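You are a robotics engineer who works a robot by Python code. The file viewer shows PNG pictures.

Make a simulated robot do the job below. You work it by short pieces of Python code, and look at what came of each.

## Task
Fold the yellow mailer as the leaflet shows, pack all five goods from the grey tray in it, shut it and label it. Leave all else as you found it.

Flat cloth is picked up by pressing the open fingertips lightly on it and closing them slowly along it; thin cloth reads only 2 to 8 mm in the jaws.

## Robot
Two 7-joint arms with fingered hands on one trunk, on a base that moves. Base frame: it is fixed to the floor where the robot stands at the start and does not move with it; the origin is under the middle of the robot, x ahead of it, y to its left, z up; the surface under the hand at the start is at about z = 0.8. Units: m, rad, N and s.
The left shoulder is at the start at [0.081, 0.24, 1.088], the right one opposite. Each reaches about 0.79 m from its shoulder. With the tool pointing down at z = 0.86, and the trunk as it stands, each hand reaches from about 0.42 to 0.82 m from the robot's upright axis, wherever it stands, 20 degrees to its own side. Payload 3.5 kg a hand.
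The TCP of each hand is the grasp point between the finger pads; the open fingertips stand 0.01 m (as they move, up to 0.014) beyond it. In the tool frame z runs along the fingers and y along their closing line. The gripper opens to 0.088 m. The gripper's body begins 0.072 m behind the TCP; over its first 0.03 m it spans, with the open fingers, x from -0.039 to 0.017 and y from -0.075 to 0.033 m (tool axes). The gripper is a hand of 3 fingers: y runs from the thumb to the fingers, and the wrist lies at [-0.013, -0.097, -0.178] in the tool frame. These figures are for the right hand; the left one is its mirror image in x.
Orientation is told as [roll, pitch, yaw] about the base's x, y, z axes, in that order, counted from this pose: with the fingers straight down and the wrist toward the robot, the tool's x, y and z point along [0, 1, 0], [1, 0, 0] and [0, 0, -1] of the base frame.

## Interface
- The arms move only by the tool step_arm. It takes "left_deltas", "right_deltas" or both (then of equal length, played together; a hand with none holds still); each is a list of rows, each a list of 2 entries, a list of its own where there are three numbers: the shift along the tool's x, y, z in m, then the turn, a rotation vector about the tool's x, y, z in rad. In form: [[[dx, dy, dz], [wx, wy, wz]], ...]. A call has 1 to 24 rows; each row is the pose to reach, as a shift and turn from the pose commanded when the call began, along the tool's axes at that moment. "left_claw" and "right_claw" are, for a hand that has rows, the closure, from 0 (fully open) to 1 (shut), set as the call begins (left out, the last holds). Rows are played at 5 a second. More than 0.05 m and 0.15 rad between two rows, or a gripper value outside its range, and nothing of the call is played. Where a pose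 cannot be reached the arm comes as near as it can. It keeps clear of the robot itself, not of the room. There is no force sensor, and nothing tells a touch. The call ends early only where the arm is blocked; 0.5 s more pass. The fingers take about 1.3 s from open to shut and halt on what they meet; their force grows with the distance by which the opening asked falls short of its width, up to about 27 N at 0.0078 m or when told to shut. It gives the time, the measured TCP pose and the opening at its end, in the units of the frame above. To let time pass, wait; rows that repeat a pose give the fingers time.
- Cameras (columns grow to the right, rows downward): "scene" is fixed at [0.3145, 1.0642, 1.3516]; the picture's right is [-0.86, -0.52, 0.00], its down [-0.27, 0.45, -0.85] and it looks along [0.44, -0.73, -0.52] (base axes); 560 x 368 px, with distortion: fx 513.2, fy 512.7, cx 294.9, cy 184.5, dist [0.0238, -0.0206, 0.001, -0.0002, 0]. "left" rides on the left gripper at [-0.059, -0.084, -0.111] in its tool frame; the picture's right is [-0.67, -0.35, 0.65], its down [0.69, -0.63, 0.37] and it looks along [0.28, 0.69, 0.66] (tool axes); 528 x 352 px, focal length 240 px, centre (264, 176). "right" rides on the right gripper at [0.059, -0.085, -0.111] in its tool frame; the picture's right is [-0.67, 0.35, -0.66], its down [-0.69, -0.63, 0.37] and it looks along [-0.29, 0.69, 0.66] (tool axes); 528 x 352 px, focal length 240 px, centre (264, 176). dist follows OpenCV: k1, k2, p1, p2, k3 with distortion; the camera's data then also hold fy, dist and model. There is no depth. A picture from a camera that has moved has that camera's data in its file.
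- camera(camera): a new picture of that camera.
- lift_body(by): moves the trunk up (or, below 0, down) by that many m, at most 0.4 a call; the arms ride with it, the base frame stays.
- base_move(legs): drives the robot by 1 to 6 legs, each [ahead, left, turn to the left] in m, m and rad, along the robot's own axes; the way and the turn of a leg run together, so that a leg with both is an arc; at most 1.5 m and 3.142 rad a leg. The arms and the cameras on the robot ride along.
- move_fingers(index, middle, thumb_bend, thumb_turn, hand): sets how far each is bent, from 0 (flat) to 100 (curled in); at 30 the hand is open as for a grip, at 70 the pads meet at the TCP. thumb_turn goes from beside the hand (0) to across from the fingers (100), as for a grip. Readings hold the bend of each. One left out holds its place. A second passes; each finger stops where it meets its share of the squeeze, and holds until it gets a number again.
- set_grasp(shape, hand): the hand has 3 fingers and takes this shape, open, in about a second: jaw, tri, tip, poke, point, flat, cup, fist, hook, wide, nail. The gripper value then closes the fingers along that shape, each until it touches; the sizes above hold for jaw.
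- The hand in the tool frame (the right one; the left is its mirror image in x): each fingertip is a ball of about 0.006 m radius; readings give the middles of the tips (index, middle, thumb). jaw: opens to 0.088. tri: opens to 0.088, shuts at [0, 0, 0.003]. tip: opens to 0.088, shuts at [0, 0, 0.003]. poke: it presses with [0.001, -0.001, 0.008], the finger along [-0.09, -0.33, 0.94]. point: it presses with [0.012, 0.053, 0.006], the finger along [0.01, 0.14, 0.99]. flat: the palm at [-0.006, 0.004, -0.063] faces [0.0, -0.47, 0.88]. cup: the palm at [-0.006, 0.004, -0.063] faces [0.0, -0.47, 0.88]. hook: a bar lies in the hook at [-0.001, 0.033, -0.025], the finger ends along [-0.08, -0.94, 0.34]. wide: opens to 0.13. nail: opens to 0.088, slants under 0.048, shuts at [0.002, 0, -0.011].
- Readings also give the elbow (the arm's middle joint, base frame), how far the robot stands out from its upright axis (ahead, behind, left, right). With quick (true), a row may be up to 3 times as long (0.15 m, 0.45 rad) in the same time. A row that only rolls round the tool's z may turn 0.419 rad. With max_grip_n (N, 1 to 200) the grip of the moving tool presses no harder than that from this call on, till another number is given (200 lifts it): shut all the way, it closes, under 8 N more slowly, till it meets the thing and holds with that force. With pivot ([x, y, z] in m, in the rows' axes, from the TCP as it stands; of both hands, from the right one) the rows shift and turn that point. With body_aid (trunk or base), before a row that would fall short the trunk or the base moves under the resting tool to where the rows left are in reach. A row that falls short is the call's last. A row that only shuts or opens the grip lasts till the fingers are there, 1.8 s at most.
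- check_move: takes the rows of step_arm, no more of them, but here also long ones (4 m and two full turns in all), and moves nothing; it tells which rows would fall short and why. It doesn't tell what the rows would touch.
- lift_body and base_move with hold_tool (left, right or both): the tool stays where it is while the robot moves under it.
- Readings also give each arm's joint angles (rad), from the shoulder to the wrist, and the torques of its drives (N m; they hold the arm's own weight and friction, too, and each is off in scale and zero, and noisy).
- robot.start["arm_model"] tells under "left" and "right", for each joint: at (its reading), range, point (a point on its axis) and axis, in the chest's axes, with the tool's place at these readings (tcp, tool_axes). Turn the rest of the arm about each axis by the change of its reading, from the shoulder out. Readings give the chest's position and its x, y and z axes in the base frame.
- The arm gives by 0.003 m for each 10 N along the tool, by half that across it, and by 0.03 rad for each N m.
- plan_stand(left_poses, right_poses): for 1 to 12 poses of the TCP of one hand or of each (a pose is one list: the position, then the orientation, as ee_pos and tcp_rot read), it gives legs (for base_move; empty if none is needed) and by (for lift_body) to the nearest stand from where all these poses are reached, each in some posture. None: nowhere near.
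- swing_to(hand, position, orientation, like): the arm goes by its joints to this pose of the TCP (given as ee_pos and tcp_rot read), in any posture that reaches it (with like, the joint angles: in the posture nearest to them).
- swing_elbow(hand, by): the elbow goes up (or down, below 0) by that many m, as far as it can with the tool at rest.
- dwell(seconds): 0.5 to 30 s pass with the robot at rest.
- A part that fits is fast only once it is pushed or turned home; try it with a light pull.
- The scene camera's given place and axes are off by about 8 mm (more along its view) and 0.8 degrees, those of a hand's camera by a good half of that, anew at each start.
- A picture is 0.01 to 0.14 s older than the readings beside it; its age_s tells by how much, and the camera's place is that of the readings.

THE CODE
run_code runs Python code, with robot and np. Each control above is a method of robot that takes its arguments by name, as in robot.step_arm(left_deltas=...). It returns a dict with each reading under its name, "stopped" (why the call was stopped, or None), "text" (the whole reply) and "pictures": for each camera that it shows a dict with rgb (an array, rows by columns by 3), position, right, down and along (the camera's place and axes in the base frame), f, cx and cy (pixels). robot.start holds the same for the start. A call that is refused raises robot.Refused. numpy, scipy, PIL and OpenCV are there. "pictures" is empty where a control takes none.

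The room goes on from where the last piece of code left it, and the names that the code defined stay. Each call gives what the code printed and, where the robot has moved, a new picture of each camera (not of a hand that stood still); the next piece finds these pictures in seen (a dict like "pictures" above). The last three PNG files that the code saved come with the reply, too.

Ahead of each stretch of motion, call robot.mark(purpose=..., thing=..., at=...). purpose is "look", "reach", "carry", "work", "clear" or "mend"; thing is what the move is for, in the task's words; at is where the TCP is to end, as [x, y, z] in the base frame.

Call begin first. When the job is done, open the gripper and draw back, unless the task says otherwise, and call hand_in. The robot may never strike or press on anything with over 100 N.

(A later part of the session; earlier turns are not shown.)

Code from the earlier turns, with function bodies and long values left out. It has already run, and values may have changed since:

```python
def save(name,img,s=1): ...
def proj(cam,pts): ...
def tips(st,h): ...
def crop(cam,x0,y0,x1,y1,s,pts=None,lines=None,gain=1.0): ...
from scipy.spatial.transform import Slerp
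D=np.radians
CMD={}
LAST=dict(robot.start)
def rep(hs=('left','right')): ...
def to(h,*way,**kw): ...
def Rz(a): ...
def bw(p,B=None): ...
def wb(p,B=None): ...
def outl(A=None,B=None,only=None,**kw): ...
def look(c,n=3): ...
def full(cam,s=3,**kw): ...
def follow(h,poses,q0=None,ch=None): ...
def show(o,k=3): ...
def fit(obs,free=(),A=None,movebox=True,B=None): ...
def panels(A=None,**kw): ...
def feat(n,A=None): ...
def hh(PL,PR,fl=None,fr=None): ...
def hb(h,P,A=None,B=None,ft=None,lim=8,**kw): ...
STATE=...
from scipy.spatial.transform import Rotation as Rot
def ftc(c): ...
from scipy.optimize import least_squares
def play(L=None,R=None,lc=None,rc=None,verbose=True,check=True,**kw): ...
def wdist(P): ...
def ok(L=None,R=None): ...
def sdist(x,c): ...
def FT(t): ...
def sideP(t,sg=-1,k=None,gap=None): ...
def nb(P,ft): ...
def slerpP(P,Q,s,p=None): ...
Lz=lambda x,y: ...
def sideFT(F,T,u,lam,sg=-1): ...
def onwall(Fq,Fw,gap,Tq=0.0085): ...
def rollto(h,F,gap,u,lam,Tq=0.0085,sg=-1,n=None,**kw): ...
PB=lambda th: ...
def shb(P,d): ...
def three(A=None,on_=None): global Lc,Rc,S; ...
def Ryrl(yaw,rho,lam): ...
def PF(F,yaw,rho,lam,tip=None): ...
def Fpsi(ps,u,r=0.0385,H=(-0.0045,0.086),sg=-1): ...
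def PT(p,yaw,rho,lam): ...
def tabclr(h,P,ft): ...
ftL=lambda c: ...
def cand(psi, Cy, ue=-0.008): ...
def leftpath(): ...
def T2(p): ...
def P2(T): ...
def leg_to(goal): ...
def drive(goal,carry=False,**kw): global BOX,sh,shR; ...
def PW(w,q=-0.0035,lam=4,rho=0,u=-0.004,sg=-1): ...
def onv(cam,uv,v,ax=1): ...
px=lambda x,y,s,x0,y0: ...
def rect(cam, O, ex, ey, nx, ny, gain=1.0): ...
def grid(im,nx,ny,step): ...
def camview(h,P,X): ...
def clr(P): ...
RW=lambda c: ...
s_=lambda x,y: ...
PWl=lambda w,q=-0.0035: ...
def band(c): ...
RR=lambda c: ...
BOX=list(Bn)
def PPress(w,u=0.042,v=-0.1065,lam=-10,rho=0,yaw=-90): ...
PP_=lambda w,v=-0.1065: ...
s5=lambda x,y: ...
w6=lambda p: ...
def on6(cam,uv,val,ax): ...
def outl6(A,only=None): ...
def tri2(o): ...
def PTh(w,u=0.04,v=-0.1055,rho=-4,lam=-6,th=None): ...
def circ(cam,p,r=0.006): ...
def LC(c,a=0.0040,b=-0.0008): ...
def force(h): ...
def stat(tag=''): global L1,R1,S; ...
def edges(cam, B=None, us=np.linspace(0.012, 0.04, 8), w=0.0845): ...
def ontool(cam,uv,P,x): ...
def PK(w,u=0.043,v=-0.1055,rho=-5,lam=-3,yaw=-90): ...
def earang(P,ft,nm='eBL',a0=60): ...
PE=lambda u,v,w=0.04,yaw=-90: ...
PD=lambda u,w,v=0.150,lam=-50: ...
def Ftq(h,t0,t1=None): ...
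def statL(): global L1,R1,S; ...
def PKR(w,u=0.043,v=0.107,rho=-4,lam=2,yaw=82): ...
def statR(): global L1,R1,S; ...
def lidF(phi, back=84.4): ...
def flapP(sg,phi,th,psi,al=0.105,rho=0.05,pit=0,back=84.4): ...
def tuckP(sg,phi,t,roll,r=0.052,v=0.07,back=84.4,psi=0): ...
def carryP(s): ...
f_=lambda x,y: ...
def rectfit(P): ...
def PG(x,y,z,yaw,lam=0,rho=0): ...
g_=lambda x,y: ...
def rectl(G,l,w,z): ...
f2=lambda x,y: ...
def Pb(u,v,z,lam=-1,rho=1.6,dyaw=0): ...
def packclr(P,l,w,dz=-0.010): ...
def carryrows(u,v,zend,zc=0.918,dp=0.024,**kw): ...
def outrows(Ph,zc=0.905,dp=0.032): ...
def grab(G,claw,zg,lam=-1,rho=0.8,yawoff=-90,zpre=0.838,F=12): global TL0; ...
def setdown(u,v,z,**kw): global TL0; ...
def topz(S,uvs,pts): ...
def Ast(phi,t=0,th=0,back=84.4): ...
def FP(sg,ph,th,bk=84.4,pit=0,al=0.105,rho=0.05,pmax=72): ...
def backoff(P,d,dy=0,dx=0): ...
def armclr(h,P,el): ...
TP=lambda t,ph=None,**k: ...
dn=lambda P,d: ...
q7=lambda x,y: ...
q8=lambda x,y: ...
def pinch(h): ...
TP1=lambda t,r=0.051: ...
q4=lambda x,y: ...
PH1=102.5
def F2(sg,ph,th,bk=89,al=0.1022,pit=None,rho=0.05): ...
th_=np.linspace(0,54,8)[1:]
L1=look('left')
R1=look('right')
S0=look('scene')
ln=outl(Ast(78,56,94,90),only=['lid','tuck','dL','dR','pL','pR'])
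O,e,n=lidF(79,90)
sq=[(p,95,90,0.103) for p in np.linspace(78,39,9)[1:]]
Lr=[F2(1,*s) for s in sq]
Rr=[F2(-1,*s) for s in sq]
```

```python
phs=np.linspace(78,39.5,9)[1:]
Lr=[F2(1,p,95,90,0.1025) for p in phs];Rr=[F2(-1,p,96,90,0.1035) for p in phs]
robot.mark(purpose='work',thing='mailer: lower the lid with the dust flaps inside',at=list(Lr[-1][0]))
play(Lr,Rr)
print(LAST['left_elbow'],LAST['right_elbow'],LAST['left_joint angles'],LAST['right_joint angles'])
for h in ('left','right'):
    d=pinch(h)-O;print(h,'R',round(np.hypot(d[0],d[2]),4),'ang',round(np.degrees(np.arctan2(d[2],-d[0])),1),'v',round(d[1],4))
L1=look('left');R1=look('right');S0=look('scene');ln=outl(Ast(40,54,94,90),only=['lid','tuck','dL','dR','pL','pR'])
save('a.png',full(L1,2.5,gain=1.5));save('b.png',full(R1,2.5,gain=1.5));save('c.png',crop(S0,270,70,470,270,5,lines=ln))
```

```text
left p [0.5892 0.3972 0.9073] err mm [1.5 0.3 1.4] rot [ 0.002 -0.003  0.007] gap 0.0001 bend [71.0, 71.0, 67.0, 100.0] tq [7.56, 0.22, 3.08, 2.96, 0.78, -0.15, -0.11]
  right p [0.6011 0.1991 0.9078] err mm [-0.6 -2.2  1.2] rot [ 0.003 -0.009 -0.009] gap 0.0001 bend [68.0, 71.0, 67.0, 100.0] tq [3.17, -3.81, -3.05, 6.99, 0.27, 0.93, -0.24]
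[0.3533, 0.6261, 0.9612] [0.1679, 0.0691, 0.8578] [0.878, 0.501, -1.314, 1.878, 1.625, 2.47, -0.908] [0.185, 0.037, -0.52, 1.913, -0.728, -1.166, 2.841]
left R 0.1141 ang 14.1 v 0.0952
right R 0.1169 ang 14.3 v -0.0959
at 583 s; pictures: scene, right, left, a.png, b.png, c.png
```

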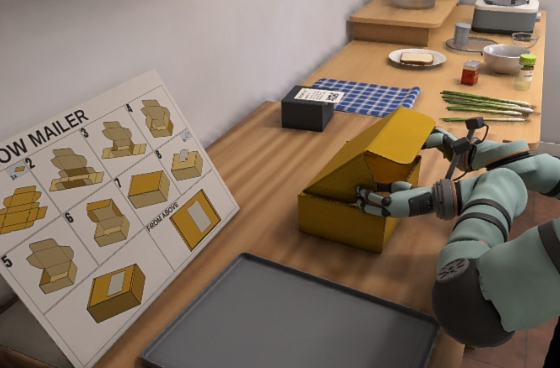

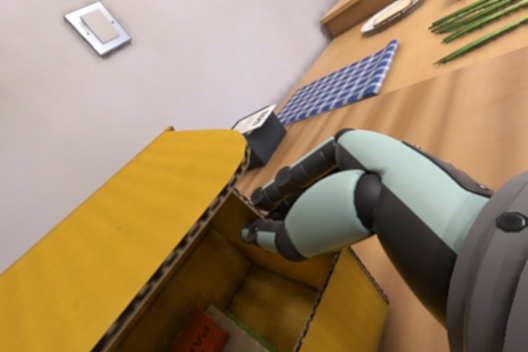

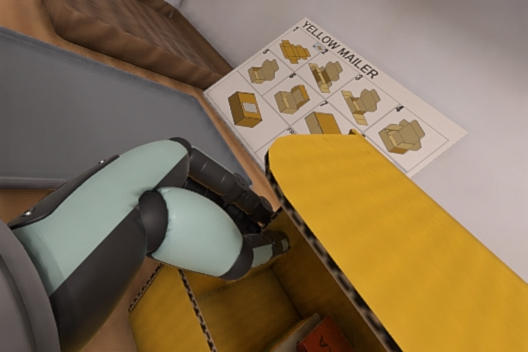

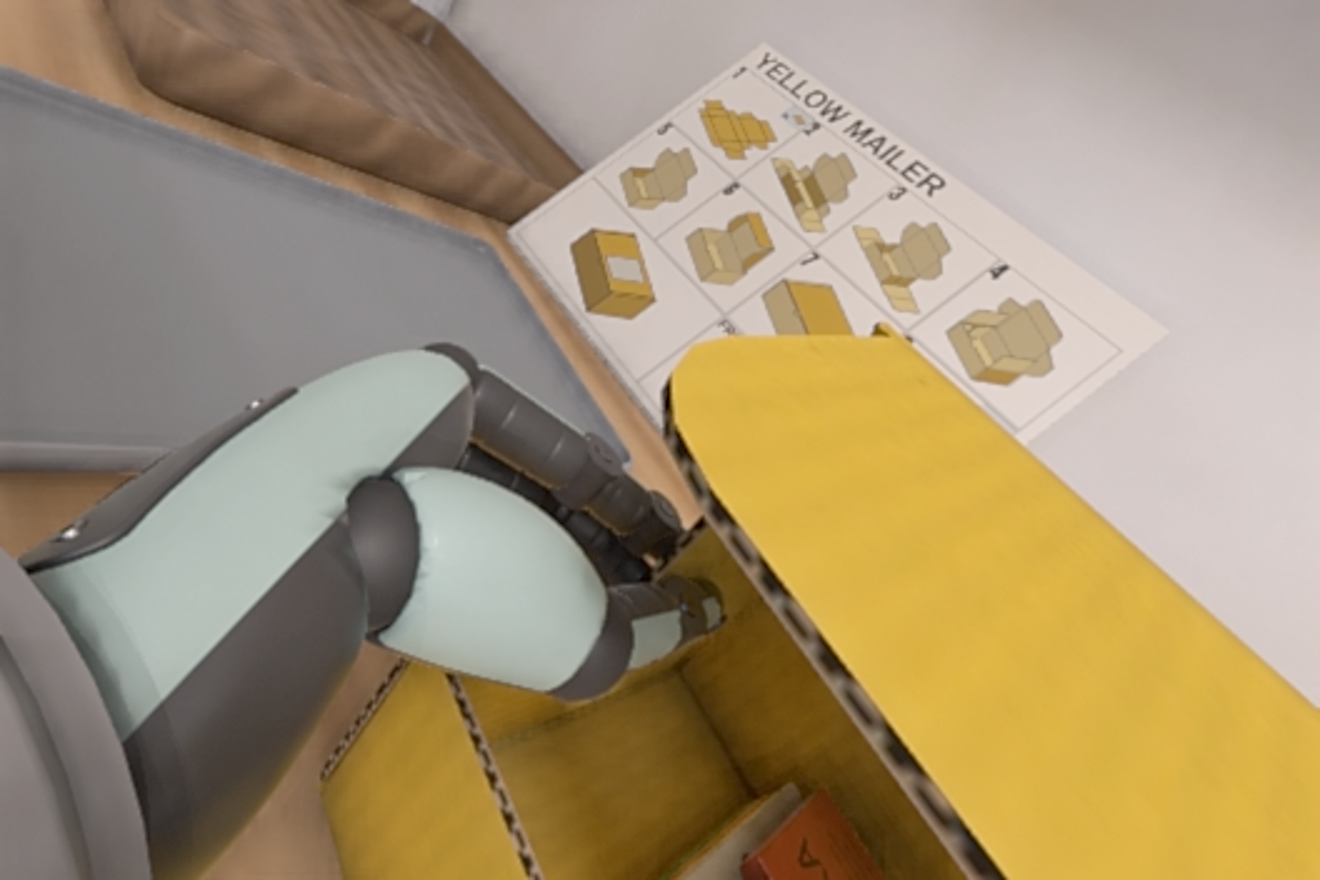

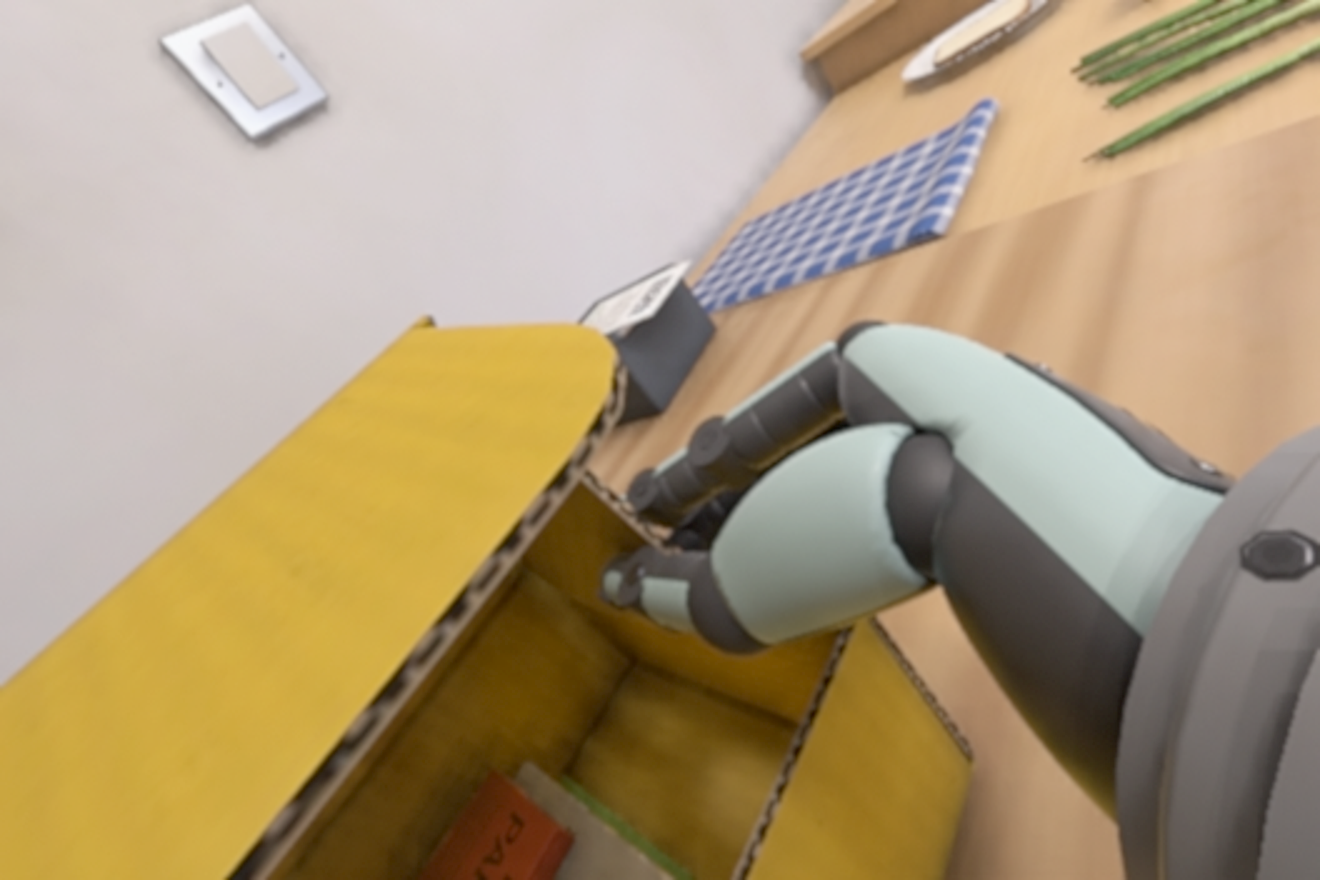

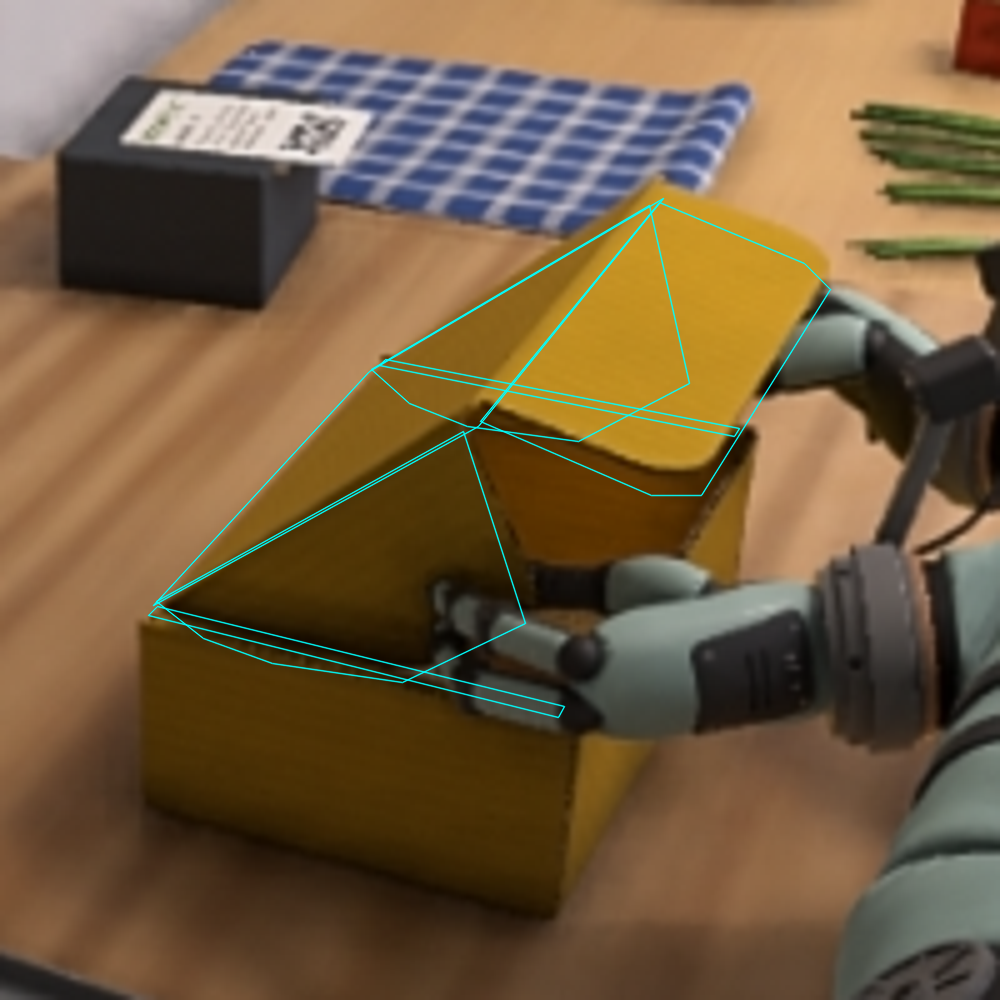

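```python
q5=lambda x,y:px(x,y,5,270,70)
obs=[(S0,('front',2),q5(755,432)),(S0,('front',0),q5(555,915)),(S0,('pR',0),q5(385,356)),(S0,('lid',3),q5(482,403)),(S0,('lid',2),q5(662,180)),(S0,('pL',0),q5(143,620)),(L1,('lid',3),g_(882,326)),(R1,('lid',2),g_(426,318)),(R1,('front',2),g_(872,620)),(R1,('front',1),g_(970,758)),(L1,('front',0),g_(323,778))]
B1,A1=fit(obs,('lid','back','front'),{**Ast(42,54,94,90)})
print(180-A1['back']-A1['lid'])
for t in (54,):
    ln=outl({**A1,'tuck':t},B1,only=['lid','tuck','dL','dR','pL','pR','front'])
save('a.png',full(L1,2.5,gain=1.5,lines=ln));save('b.png',full(R1,2.5,gain=1.5,lines=ln));save('c.png',crop(S0,285,140,405,260,8,gain=1.6))
```

```text
box [0.6298 0.3023] 3.9 {'lid': np.float64(42.4), 'back': np.float64(93.5), 'front': np.float64(85.4)} res [ 2.   2.8 -0.4 -0.4  1.2  1.  -1.4  0.4  0.6  0.1  1.6 -0.5  2.  -2.4  2.6  2.1 -1.1  0.8 -2.8  3.3  1.   4.5]
44.108501146554325
at 583 s; pictures: a.png, b.png, c.png
```

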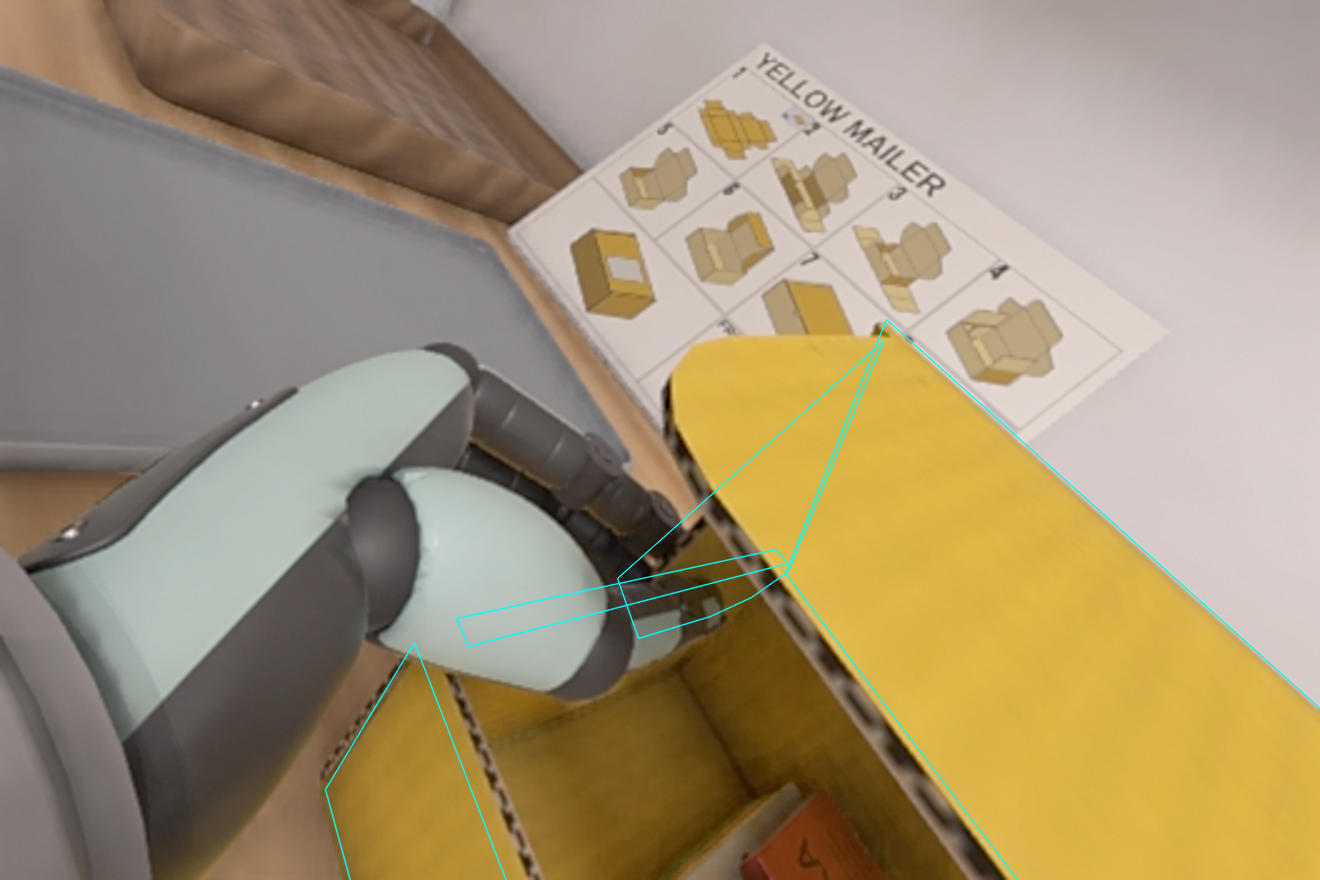

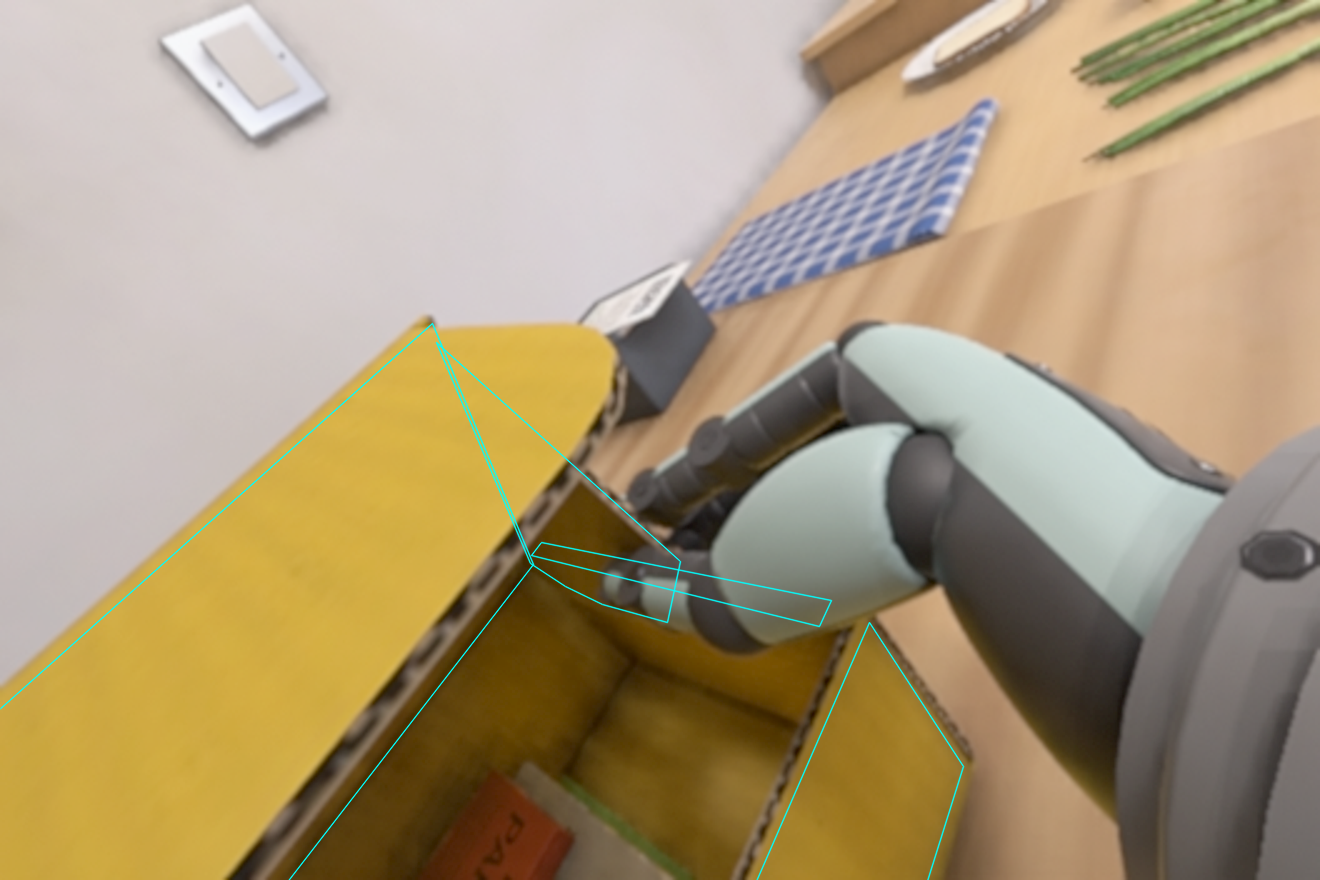

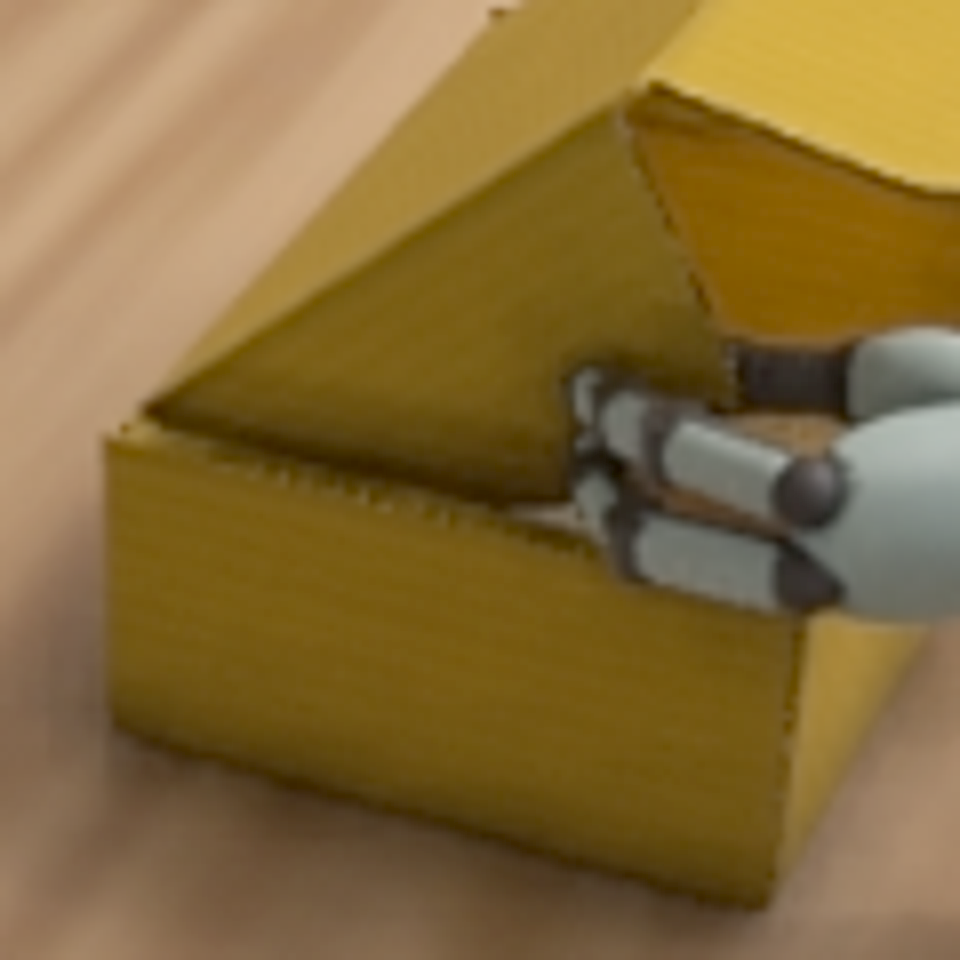

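```python
BOX[:]=[0.6310,0.3015,D(4.1)];STATE.update(Ast(43,54,90,90));STATE['front']=87.5
def BP(phi,ft,gF=0.0,gT=0.0,vt=0.066,wM=0.063,psi=6,uh=0.0767):
    ft=np.array(ft);M=np.array([uh+0.0071+gF,wM]);O,e,n=lidF(phi,90);O=O+[uh-0.0767,0,0]
    def Ra(a):
        z=np.array([0,-1.,0]);y=np.array([np.cos(a),0,-np.sin(a)]);R=np.stack([np.cross(y,z),y,z],1)
        return Rot.from_rotvec([0,0,D(psi)]).as_matrix()@R
    def f(a):
        T=np.array([M[0],0,M[1]])+Ra(a)@(ft[2]-ft[1]);return -(T-O)@n-0.0071-gT
    from scipy.optimize import brentq
    a=brentq(f,-0.3,1.4);R=Ra(a);p=np.array([M[0],vt,M[1]])-R@ft[1]
    return (bw(p),Rz(BOX[2])@R)
flw=ftc(0.22)*[-1,1,1];print(flw)
for ph in (43,35,27,20,10,0):
    P=BP(ph,flw);t=wb(P[0]+flw@P[1].T);print(ph,np.round(wb(P[0]),3),np.round(t[2],3),round(wdist(P),3),hb('left',P,Ast(ph,90,90,90),ft=flw,lim=6))
Pb0=BP(43,flw,0.007,0.009);Ppre=backoff(Pb0,0.065)
P=CMD['left'];sl=Slerp([0,1],Rot.from_matrix([P[1],Ppre[1]]));q=wb(P[0]);print(q,wb(Ppre[0]),np.degrees(Rot.from_matrix(P[1].T@Ppre[1]).magnitude()))
Lr=[P,P]+to('left',(bw((-0.072,0.098,0.112)),P[1]),(bw((-0.078,0.15,0.118)),sl(0.15).as_matrix()),(bw((-0.03,0.175,0.115)),sl(0.55).as_matrix()),Ppre,dp=0.026,dr=0.12)
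print(len(Lr),ok(Lr))
for a in Lr: print(np.round(wb(a[0]),3),hb('left',a,STATE,ft=flw,lim=10),hh(a,CMD['right'],flw)[0])
```

```text
[[-0.005   0.0395  0.005 ]
 [ 0.009   0.0403  0.0057]
 [-0.     -0.0405  0.0042]]
43 [0.062 0.069 0.098] [0.035 0.062 0.128] 0.486 {'back:ix1': 2, 'back:mid1': -5, 'back:mid2': 1, 'back:mid3': 0, 'lid:ix1': 5, 'lid:th1': -5, 'lid:th2': -4, 'lid:th3': -1, 'eBL:ix1': 2, 'eBL:mid1': -5, 'eBL:mid2': 3, 'sL:ix1': 1, 'sL:mid1': -6, 'sL:mid2': 4, 'pL:ix1': 5, 'iL:mid1': 1, 'iL:mid2': 6, 'dL:th1': -4, 'dL:th2': -5}
35 [0.058 0.069 0.096] [0.028 0.062 0.122] 0.481 {'back:ix1': 1, 'back:ix2': 5, 'back:mid1': -4, 'back:mid2': 2, 'back:mid3': 0, 'lid:ix1': 4, 'lid:ix2': 5, 'lid:th1': -5, 'lid:th2': -4, 'lid:th3': -1, 'eBL:ix1': 1, 'eBL:mid1': -4, 'eBL:mid2': 4, 'sL:ix1': 0, 'sL:mid1': -5, 'sL:mid2': 5, 'pL:ix1': 3, 'iL:ix1': 6, 'iL:mid1': 2, 'dL:ix1': 5, 'dL:th1': -5, 'dL:th2': -4}
27 [0.055 0.069 0.093] [0.021 0.061 0.115] 0.479 {'back:ix1': -1, 'back:ix2': 3, 'back:mid1': -4, 'back:mid2': 3, 'back:mid3': 0, 'lid:ix1': 2, 'lid:ix2': 3, 'lid:th1': -5, 'lid:th2': -3, 'lid:th3': 0, 'eBL:ix1': -1, 'eBL:ix2': 5, 'eBL:mid1': -4, 'eBL:mid2': 5, 'sL:ix1': -2, 'sL:ix2': 6, 'sL:mid1': -5, 'sL:mid2': 5, 'pL:ix1': 1, 'iL:ix1': 4, 'iL:mid1': 3, 'dL:ix1': 4, 'dL:ix2': 5, 'dL:th1': -5, 'dL:th2': -4}
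20 [0.052 0.068 0.09 ] [0.016 0.06  0.108] 0.479 {'back:ix1': -2, 'back:ix2': 2, 'back:ix3': 6, 'back:mid1': -3, 'back:mid2': 4, 'back:mid3': 0, 'lid:ix1': 0, 'lid:ix2': 2, 'lid:ix3': 5, 'lid:th1': -5, 'lid:th2': -3, 'lid:th3': 0, 'eBL:ix1': -2, 'eBL:ix2': 4, 'eBL:mid1': -3, 'eBL:mid2': 5, 'sL:ix1': -3, 'sL:ix2': 5, 'sL:mid1': -4, 'sL:mid2': 6, 'pL:ix1': 0, 'pL:ix2': 5, 'iL:ix1': 2, 'iL:ix2': 6, 'iL:mid1': 3, 'dL:ix1': 2, 'dL:ix2': 4, 'dL:th1': -5, 'dL:th2': -3}
10 [0.048 0.068 0.084] [0.01  0.06  0.098] 0.483 {'back:ix1': -4, 'back:ix2': 0, 'back:ix3': 4, 'back:mid1': -3, 'back:mid2': 5, 'back:mid3': 0, 'lid:ix1': -2, 'lid:ix2': -1, 'lid:ix3': 3, 'lid:th1': -5, 'lid:th2': -2, 'lid:th3': 0, 'eBL:ix1': -4, 'eBL:ix2': 2, 'eBL:mid1': -3, 'sL:ix1': -5, 'sL:ix2': 3, 'sL:mid1': -4, 'sL:th1': 1, 'pL:ix1': -3, 'pL:ix2': 3, 'pL:th1': 2, 'iL:ix1': 0, 'iL:ix2': 4, 'iL:mid1': 4, 'iL:th1': 2, 'dL:ix1': 0, 'dL:ix2': 1, 'dL:th1': -5, 'dL:th2': -3}
0 [0.045 0.068 0.079] [0.006 0.059 0.086] 0.49 {'back:ix1': -7, 'back:ix2': -2, 'back:ix3': 1, 'back:mid1': -2, 'back:mid2': 6, 'back:mid3': 0, 'lid:ix1': -4, 'lid:ix2': -3, 'lid:ix3': 1, 'lid:th1': -5, 'lid:th2': -2, 'lid:th3': 0, 'eBL:ix1': -6, 'eBL:ix2': 1, 'eBL:mid1': -2, 'sL:ix1': -7, 'sL:ix2': 2, 'sL:mid1': -3, 'sL:th1': -10, 'sL:th2': -3, 'pL:ix1': -5, 'pL:ix2': 1, 'pL:th1': -9, 'pL:th2': -4, 'iL:ix1': -2, 'iL:ix2': 1, 'iL:mid1': 4, 'iL:th1': -9, 'iL:th2': -4, 'dL:ix1': -2, 'dL:ix2': -1, 'dL:th1': -5, 'dL:th2': -2}
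[-0.0364  0.0982  0.1059] [0.064  0.1343 0.0994] 76.02181746902741
17 OK
[-0.036  0.098  0.106] {} 42
[-0.036  0.098  0.106] {} 42
[-0.059  0.097  0.109] {} 44
[-0.073  0.098  0.112] {} 50
[-0.077  0.118  0.116] {} 84
[-0.078  0.146  0.118] {} 126
[-0.076  0.157  0.118] {} 153
[-0.068  0.165  0.118] {} 178
[-0.057  0.171  0.117] {} 190
[-0.044  0.174  0.116] {} 200
[-0.03   0.175  0.115] {} 208
[-0.017  0.173  0.114] {} 215
[-0.002  0.169  0.111] {} 220
[0.014 0.162 0.109] {} 219
[0.031 0.154 0.106] {} 217
[0.048 0.145 0.103] {} 216
[0.064 0.134 0.099] {} 215
at 583 s; pictures: scene
```

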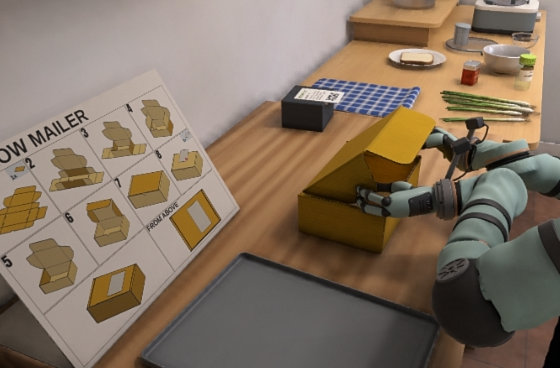

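```python
from scipy.optimize import brentq
def BP(phi,ft,gF=0.0,gT=0.0,vt=0.066,wM=0.063,psi=0,beta=30,uh=0.0767):
    ft=np.array(ft);M=np.array([uh+0.0071+gF,wM]);O,e,n=lidF(phi,90);O=O+[uh-0.0767,0,0]
    def Ra(a):
        z=np.array([0,-1.,0]);y=np.array([np.cos(a),0,-np.sin(a)]);R=np.stack([np.cross(y,z),y,z],1)
        return Rot.from_rotvec([0,0,D(psi)]).as_matrix()@Rot.from_rotvec(y*D(beta)).as_matrix()@R
    def f(a):
        T=np.array([M[0],0,M[1]])+Ra(a)@(ft[2]-ft[1]);return -(T-O)@n-0.0071-gT
    a=brentq(f,-0.3,1.4);R=Ra(a);p=np.array([M[0],vt,M[1]])-R@ft[1]
    return (bw(p),Rz(BOX[2])@R)
res=[]
for c in (0.22,0.35,0.45):
  fl=ftc(c)*[-1,1,1]
  for beta in (20,30,40):
    for psi in (-10,0,10):
      for vt in (0.066,0.08):
        for wM in (0.060,0.066):
          m=99;wd=0
          for ph in (43,27,10,0):
            P=BP(ph,fl,vt=vt,wM=wM,psi=psi,beta=beta);d=hb('left',P,Ast(ph,90,90,90),ft=fl,lim=20)
            m=min([m]+[v for k,v in d.items() if k.split(':')[1] not in('th3','mid3','mid2','ix3')]);wd=max(wd,wdist(P))
          res.append((m,round(wd,3),c,beta,psi,vt,wM))
res.sort(key=lambda r:(-r[0],r[1]))
for r in [r for r in res if r[1]<0.575][:25]: print(r)
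```

```text
(6, np.float64(0.536), 0.45, 30, 10, 0.08, 0.06)
(6, np.float64(0.544), 0.45, 40, 10, 0.08, 0.066)
(6, np.float64(0.545), 0.45, 40, 10, 0.066, 0.066)
(6, np.float64(0.553), 0.45, 30, 0, 0.08, 0.066)
(6, np.float64(0.554), 0.45, 30, 0, 0.066, 0.066)
(6, np.float64(0.557), 0.45, 40, 10, 0.08, 0.06)
(6, np.float64(0.559), 0.45, 40, 10, 0.066, 0.06)
(6, np.float64(0.565), 0.45, 30, 0, 0.08, 0.06)
(6, np.float64(0.566), 0.45, 30, 0, 0.066, 0.06)
(6, np.float64(0.57), 0.45, 40, 0, 0.08, 0.066)
(6, np.float64(0.572), 0.45, 40, 0, 0.066, 0.066)
(5, np.float64(0.524), 0.45, 30, 10, 0.08, 0.066)
(5, np.float64(0.536), 0.45, 20, 0, 0.08, 0.066)
(5, np.float64(0.537), 0.45, 20, 0, 0.066, 0.066)
(5, np.float64(0.539), 0.35, 40, 10, 0.08, 0.066)
(5, np.float64(0.54), 0.35, 40, 10, 0.066, 0.066)
(5, np.float64(0.546), 0.45, 20, 0, 0.08, 0.06)
(5, np.float64(0.547), 0.45, 20, 0, 0.066, 0.06)
(5, np.float64(0.548), 0.35, 30, 0, 0.08, 0.066)
(5, np.float64(0.549), 0.35, 30, 0, 0.066, 0.066)
(5, np.float64(0.551), 0.35, 40, 10, 0.08, 0.06)
(5, np.float64(0.552), 0.35, 40, 10, 0.066, 0.06)
(5, np.float64(0.555), 0.22, 20, -10, 0.066, 0.066)
(5, np.float64(0.558), 0.22, 40, 0, 0.08, 0.066)
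(5, np.float64(0.558), 0.35, 30, 0, 0.08, 0.06)
at 583 s; pictures: none, as the robot has not moved
```

```python
flw=ftc(0.32)*[-1,1,1];KB=dict(vt=0.055,wM=0.064,psi=3,beta=34)
for ph in (43,35,27,20,10,0):
    P=BP(ph,flw,**KB);t=wb(P[0]+flw@P[1].T);print(ph,np.round(wb(P[0]),3),np.round(t[2],3),round(wdist(P),3),hb('left',P,Ast(ph,90,90,90),ft=flw,lim=8))
Pb0=BP(43,flw,0.006,0.008,**KB);Ppre=backoff(Pb0,0.035)
P=CMD['left'];sl=Slerp([0,1],Rot.from_matrix([P[1],Ppre[1]]));print(wb(Ppre[0]),np.degrees(Rot.from_matrix(P[1].T@Ppre[1]).magnitude()))
Lr=[P,P]+to('left',(bw((-0.072,0.098,0.112)),P[1]),(bw((-0.072,0.148,0.12)),sl(0.15).as_matrix()),(bw((-0.02,0.162,0.135)),sl(0.5).as_matrix()),(bw((0.045,0.135,0.135)),sl(0.85).as_matrix()),Ppre,dp=0.028,dr=0.125)
print(len(Lr),ok(Lr+[Pb0,BP(27,flw,**KB),BP(0,flw,**KB)]))
for a in Lr: print(np.round(wb(a[0]),3),hb('left',a,STATE,ft=flw,lim=12),hh(a,CMD['right'],flw)[0])
```

```text
43 [0.067 0.054 0.098] [0.04  0.049 0.122] 0.551 {'back:mid2': 8, 'back:mid3': 0, 'lid:th2': 8, 'lid:th3': 0}
35 [0.064 0.054 0.096] [0.034 0.048 0.117] 0.534 {'back:ix3': 8, 'back:mid3': 0, 'lid:ix3': 8, 'lid:th2': 8, 'lid:th3': 0}
27 [0.06  0.054 0.093] [0.029 0.048 0.111] 0.519 {'back:ix3': 6, 'back:mid3': 0, 'lid:ix3': 7, 'lid:th3': 0}
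20 [0.057 0.054 0.091] [0.024 0.048 0.105] 0.506 {'back:ix3': 5, 'back:mid3': 0, 'lid:ix3': 5, 'lid:th3': 0}
10 [0.054 0.054 0.087] [0.019 0.048 0.096] 0.489 {'back:ix2': 7, 'back:ix3': 4, 'back:mid3': 0, 'lid:ix2': 7, 'lid:ix3': 3, 'lid:th3': 0}
0 [0.051 0.054 0.082] [0.015 0.047 0.086] 0.476 {'back:ix2': 5, 'back:ix3': 2, 'back:mid2': 8, 'back:mid3': 0, 'lid:ix2': 4, 'lid:ix3': 2, 'lid:th3': 0, 'sL:mid1': 7, 'sL:palm': 7}
[0.0885 0.0843 0.1112] 93.52758311044735
20 OK
[-0.036  0.098  0.106] {} 42
[-0.036  0.098  0.106] {} 42
[-0.061  0.097  0.109] {} 44
[-0.072  0.099  0.113] {} 51
[-0.073  0.119  0.116] {} 88
[-0.072  0.145  0.119] {} 128
[-0.07   0.152  0.122] {} 148
[-0.063  0.157  0.126] {} 166
[-0.051  0.16   0.13 ] {} 184
[-0.038  0.162  0.133] {} 191
[-0.025  0.162  0.135] {} 198
[-0.013  0.161  0.135] {} 204
[-0.001  0.158  0.135] {} 210
[0.012 0.153 0.135] {} 210
[0.024 0.147 0.135] {} 209
[0.037 0.14  0.135] {} 209
[0.05  0.131 0.134] {} 208
[0.063 0.118 0.129] {'sL:mid3': 11, 'pL:mid3': 12} 201
[0.076 0.101 0.12 ] {'back:mid3': 10, 'lid:mid3': 10, 'eBL:mid3': 12, 'sL:mid3': 10, 'pL:mid3': 12, 'dL:mid3': 10} 193
[0.088 0.084 0.111] {} 185
at 583 s; pictures: scene
```

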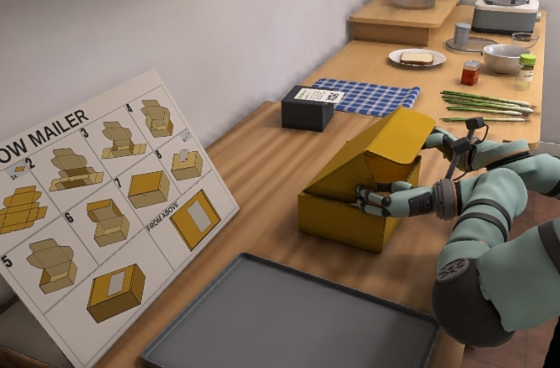

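```python
robot.mark(purpose='reach',thing='mailer: back wall and lid',at=list(Pb0[0]))
Lr=[P,P,P]+to('left',(bw((-0.072,0.098,0.112)),P[1]),(bw((-0.072,0.148,0.12)),sl(0.15).as_matrix()),(bw((-0.02,0.162,0.137)),sl(0.5).as_matrix()),(bw((0.05,0.138,0.141)),sl(0.85).as_matrix()),Ppre,dp=0.028,dr=0.125)
play(Lr,lc=0.555)
print(LAST['left_fingertips'],LAST['left_elbow'],LAST['left_joint angles']);rep(['right'])
L1=look('left');R1=look('right');S0=look('scene');ln=outl(STATE,only=['lid','tuck','dL','dR','pL','pR','back','front'])
save('a.png',full(L1,2.5,gain=1.2,lines=ln));save('b.png',full(R1,2.5,gain=1.5,lines=ln));save('c.png',crop(S0,270,70,470,270,5,lines=ln))
```

```text
left p [0.7149 0.3916 0.9108] err mm [ 1.7 -0.3 -0.4] rot [-0.003 -0.003 -0.002] gap 0.06 bend [43.0, 44.0, 42.0, 99.0] tq [16.7, 5.51, 4.89, -1.66, 0.27, 0.09, 0.11]
[[-0.0047, 0.0354, 0.0026], [0.0089, 0.0352, 0.0027], [-0.0002, -0.035, 0.0029]] [0.4356, 0.6251, 1.1369] [1.499, 0.67, -1.632, 0.792, 2.869, -1.08, 1.127]
  right p [0.6018 0.2024 0.908 ] err mm [0.1 1.1 1.4] rot [ 0.    -0.002 -0.002] gap 0.0001 bend [71.0, 72.0, 67.0, 100.0] tq [2.47, -1.9, -0.89, 6.34, 0.14, 0.28, -0.14]
at 589 s; pictures: scene, left, a.png, b.png, c.png
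```

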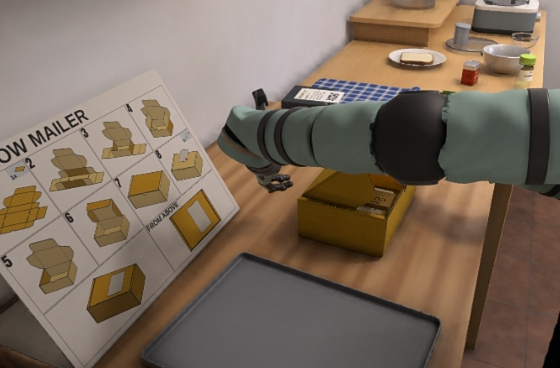

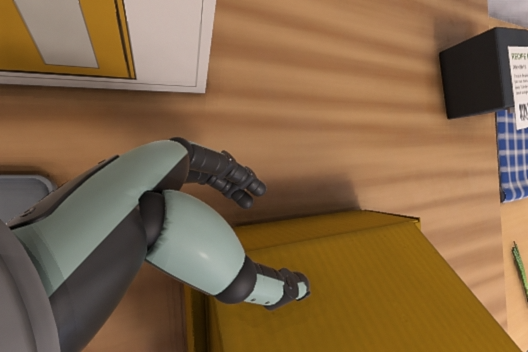

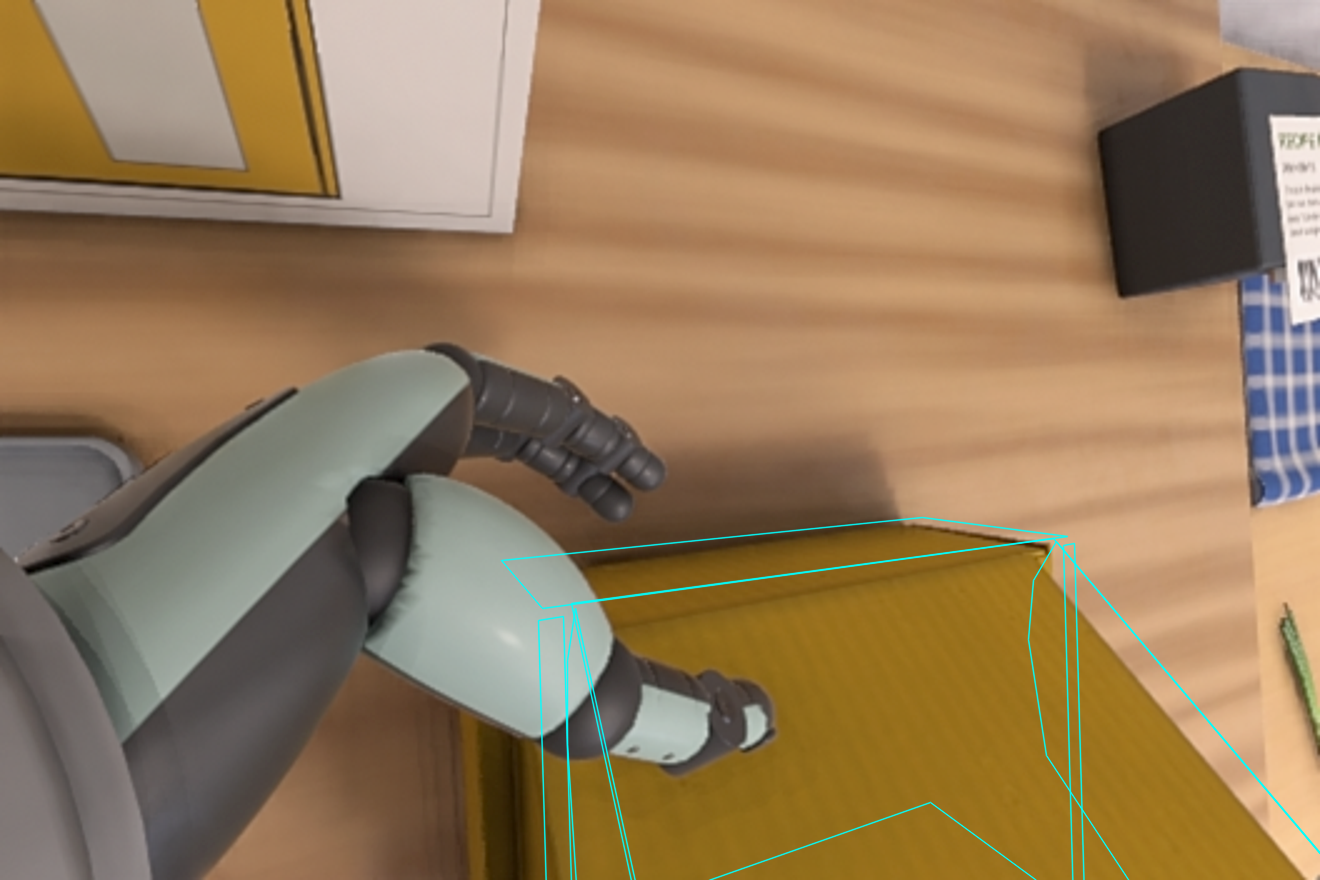

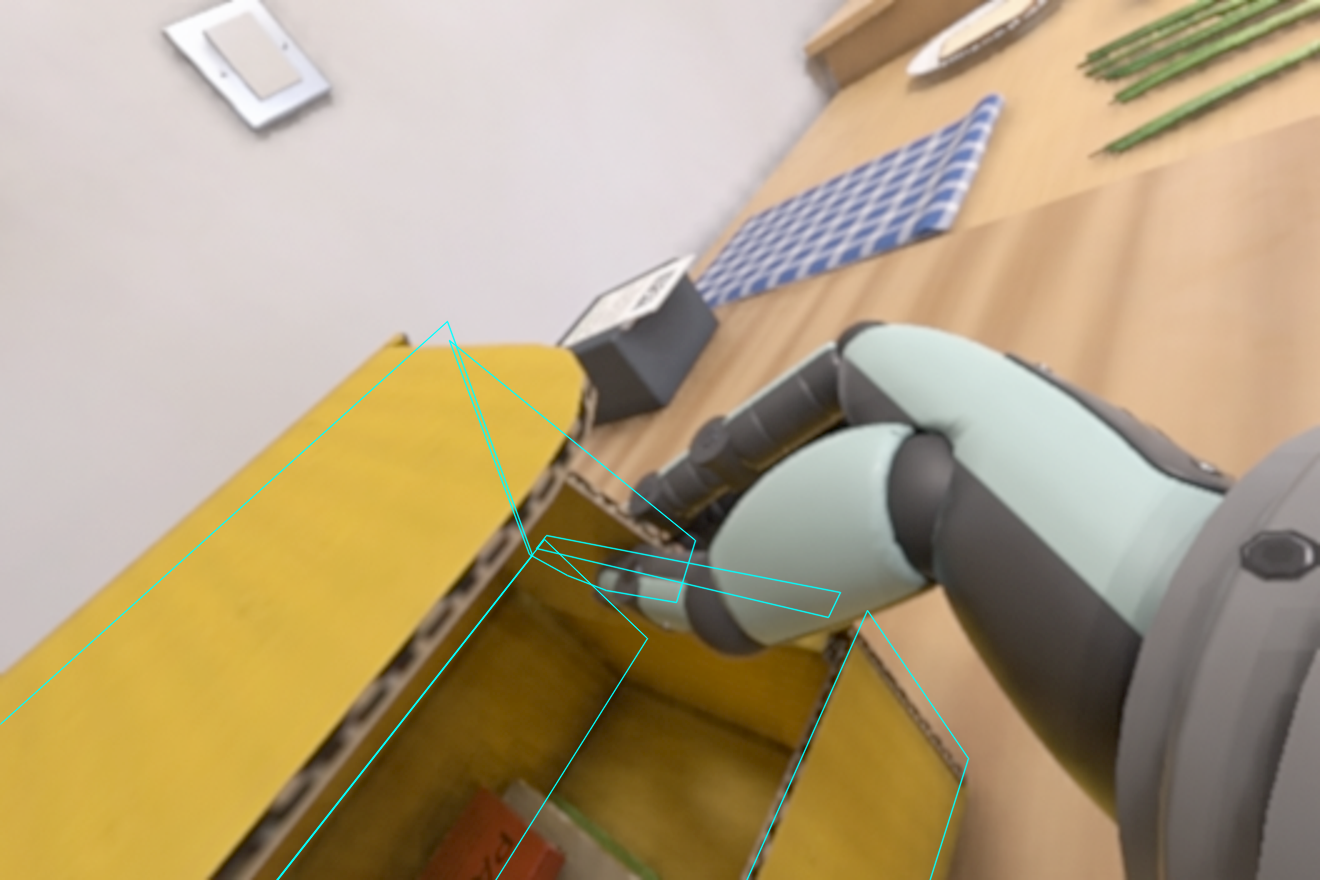

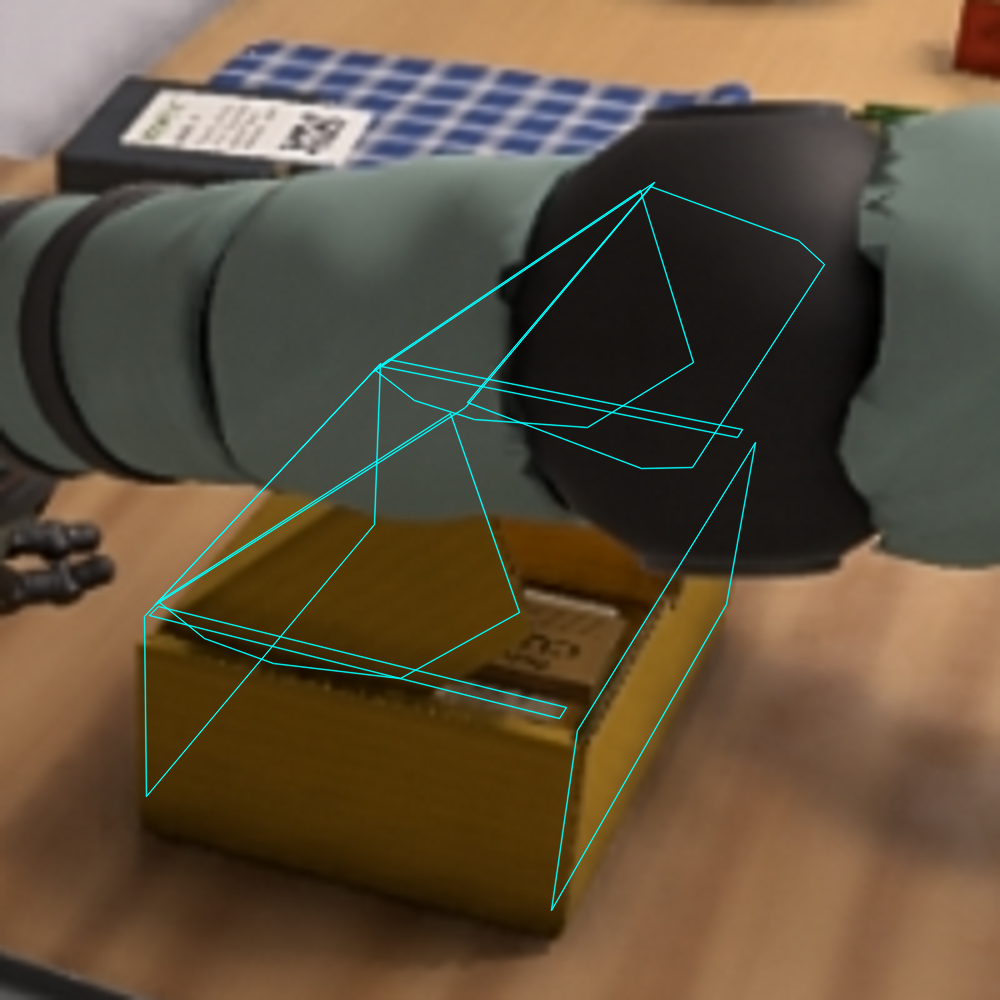

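```python
print(np.round(panels(STATE)['back'],4),np.round(panels(STATE)['sL'],4))
obs=[(S0,('front',0),q5(557,937)),(S0,('front',3),q5(578,745)),(S0,('pL',0),q5(141,640)),(S0,('sL',0),q5(144,826)),(L1,('lid',1),g_(1037,556)),(L1,('back',2),g_(1050,546)),(L1,('back',1),g_(905,523)),(R1,('lid',2),g_(402,338)),(R1,('front',2),g_(852,630)),(R1,('front',1),g_(965,790))]
for o in obs: print(o[1],np.round(feat(o[1],STATE),3))
```

```text
[[ 0.0767  0.1103  0.0016]
 [ 0.0767 -0.1103  0.0016]
 [ 0.0767 -0.1103  0.0786]
 [ 0.0767  0.1103  0.0786]] [[ 0.0773  0.1111  0.0016]
 [ 0.0773  0.1111  0.0809]
 [-0.0773  0.1111  0.0809]
 [-0.0773  0.1111  0.0016]]
('front', 0) [-0.077  0.11   0.002]
('front', 3) [-0.08   0.11   0.077]
('pL', 0) [0.074 0.112 0.08 ]
('sL', 0) [0.077 0.111 0.002]
('lid', 1) [ 0.077 -0.102  0.078]
('back', 2) [ 0.077 -0.11   0.079]
('back', 1) [ 0.077 -0.11   0.002]
('lid', 2) [-0.032 -0.102  0.18 ]
('front', 2) [-0.08  -0.11   0.077]
('front', 1) [-0.077 -0.11   0.002]
at 589 s; pictures: none, as the robot has not moved
```

```python
obs[2]=(S0,('sL',1),q5(141,640))
B1,A1=fit(obs,('lid','front'),STATE);print(180-A1['back']-A1['lid'])
print(np.round(wb(tips(LAST,'right'),B1),4))
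# tuck tip edge seen by the right camera: solve t
def tedge(cam,uvs,B,A):
    def f(x):
        P=bw(panels({**A,'tuck':x[0]})['tuck'][[3,4]],B);q=proj(cam,P[0]+(P[1]-P[0])*np.array([[0.02],[0.35]]));d=(q[1]-q[0])/np.linalg.norm(q[1]-q[0])
        return [np.cross(d,np.array(uv)-q[0]) for uv in uvs]
    s=least_squares(f,[A['tuck']]);return s.x[0],np.round(s.fun,1)
print(tedge(R1,[g_(520,525),g_(400,680),g_(260,850)],B1,A1))
```

```text
box [0.6255 0.3105] 5.4 {'lid': np.float64(45.1), 'front': np.float64(90.3)} res [ 1.6 -1.5  0.6 -0.   1.2 -1.7  1.  -1.5 -0.7 -3.6 -0.  -0.4  0.6  0.2  0.5 -0.9 -1.   3.4  1.5 -0.6]
44.89584290328734
[[-0.0295 -0.1053  0.1133]
 [-0.0327 -0.1063  0.0981]
 [-0.0344 -0.0954  0.1093]]
(np.float64(59.44963140877341), array([ 0.7, -0.8,  0.2]))
at 589 s; pictures: none, as the robot has not moved
```

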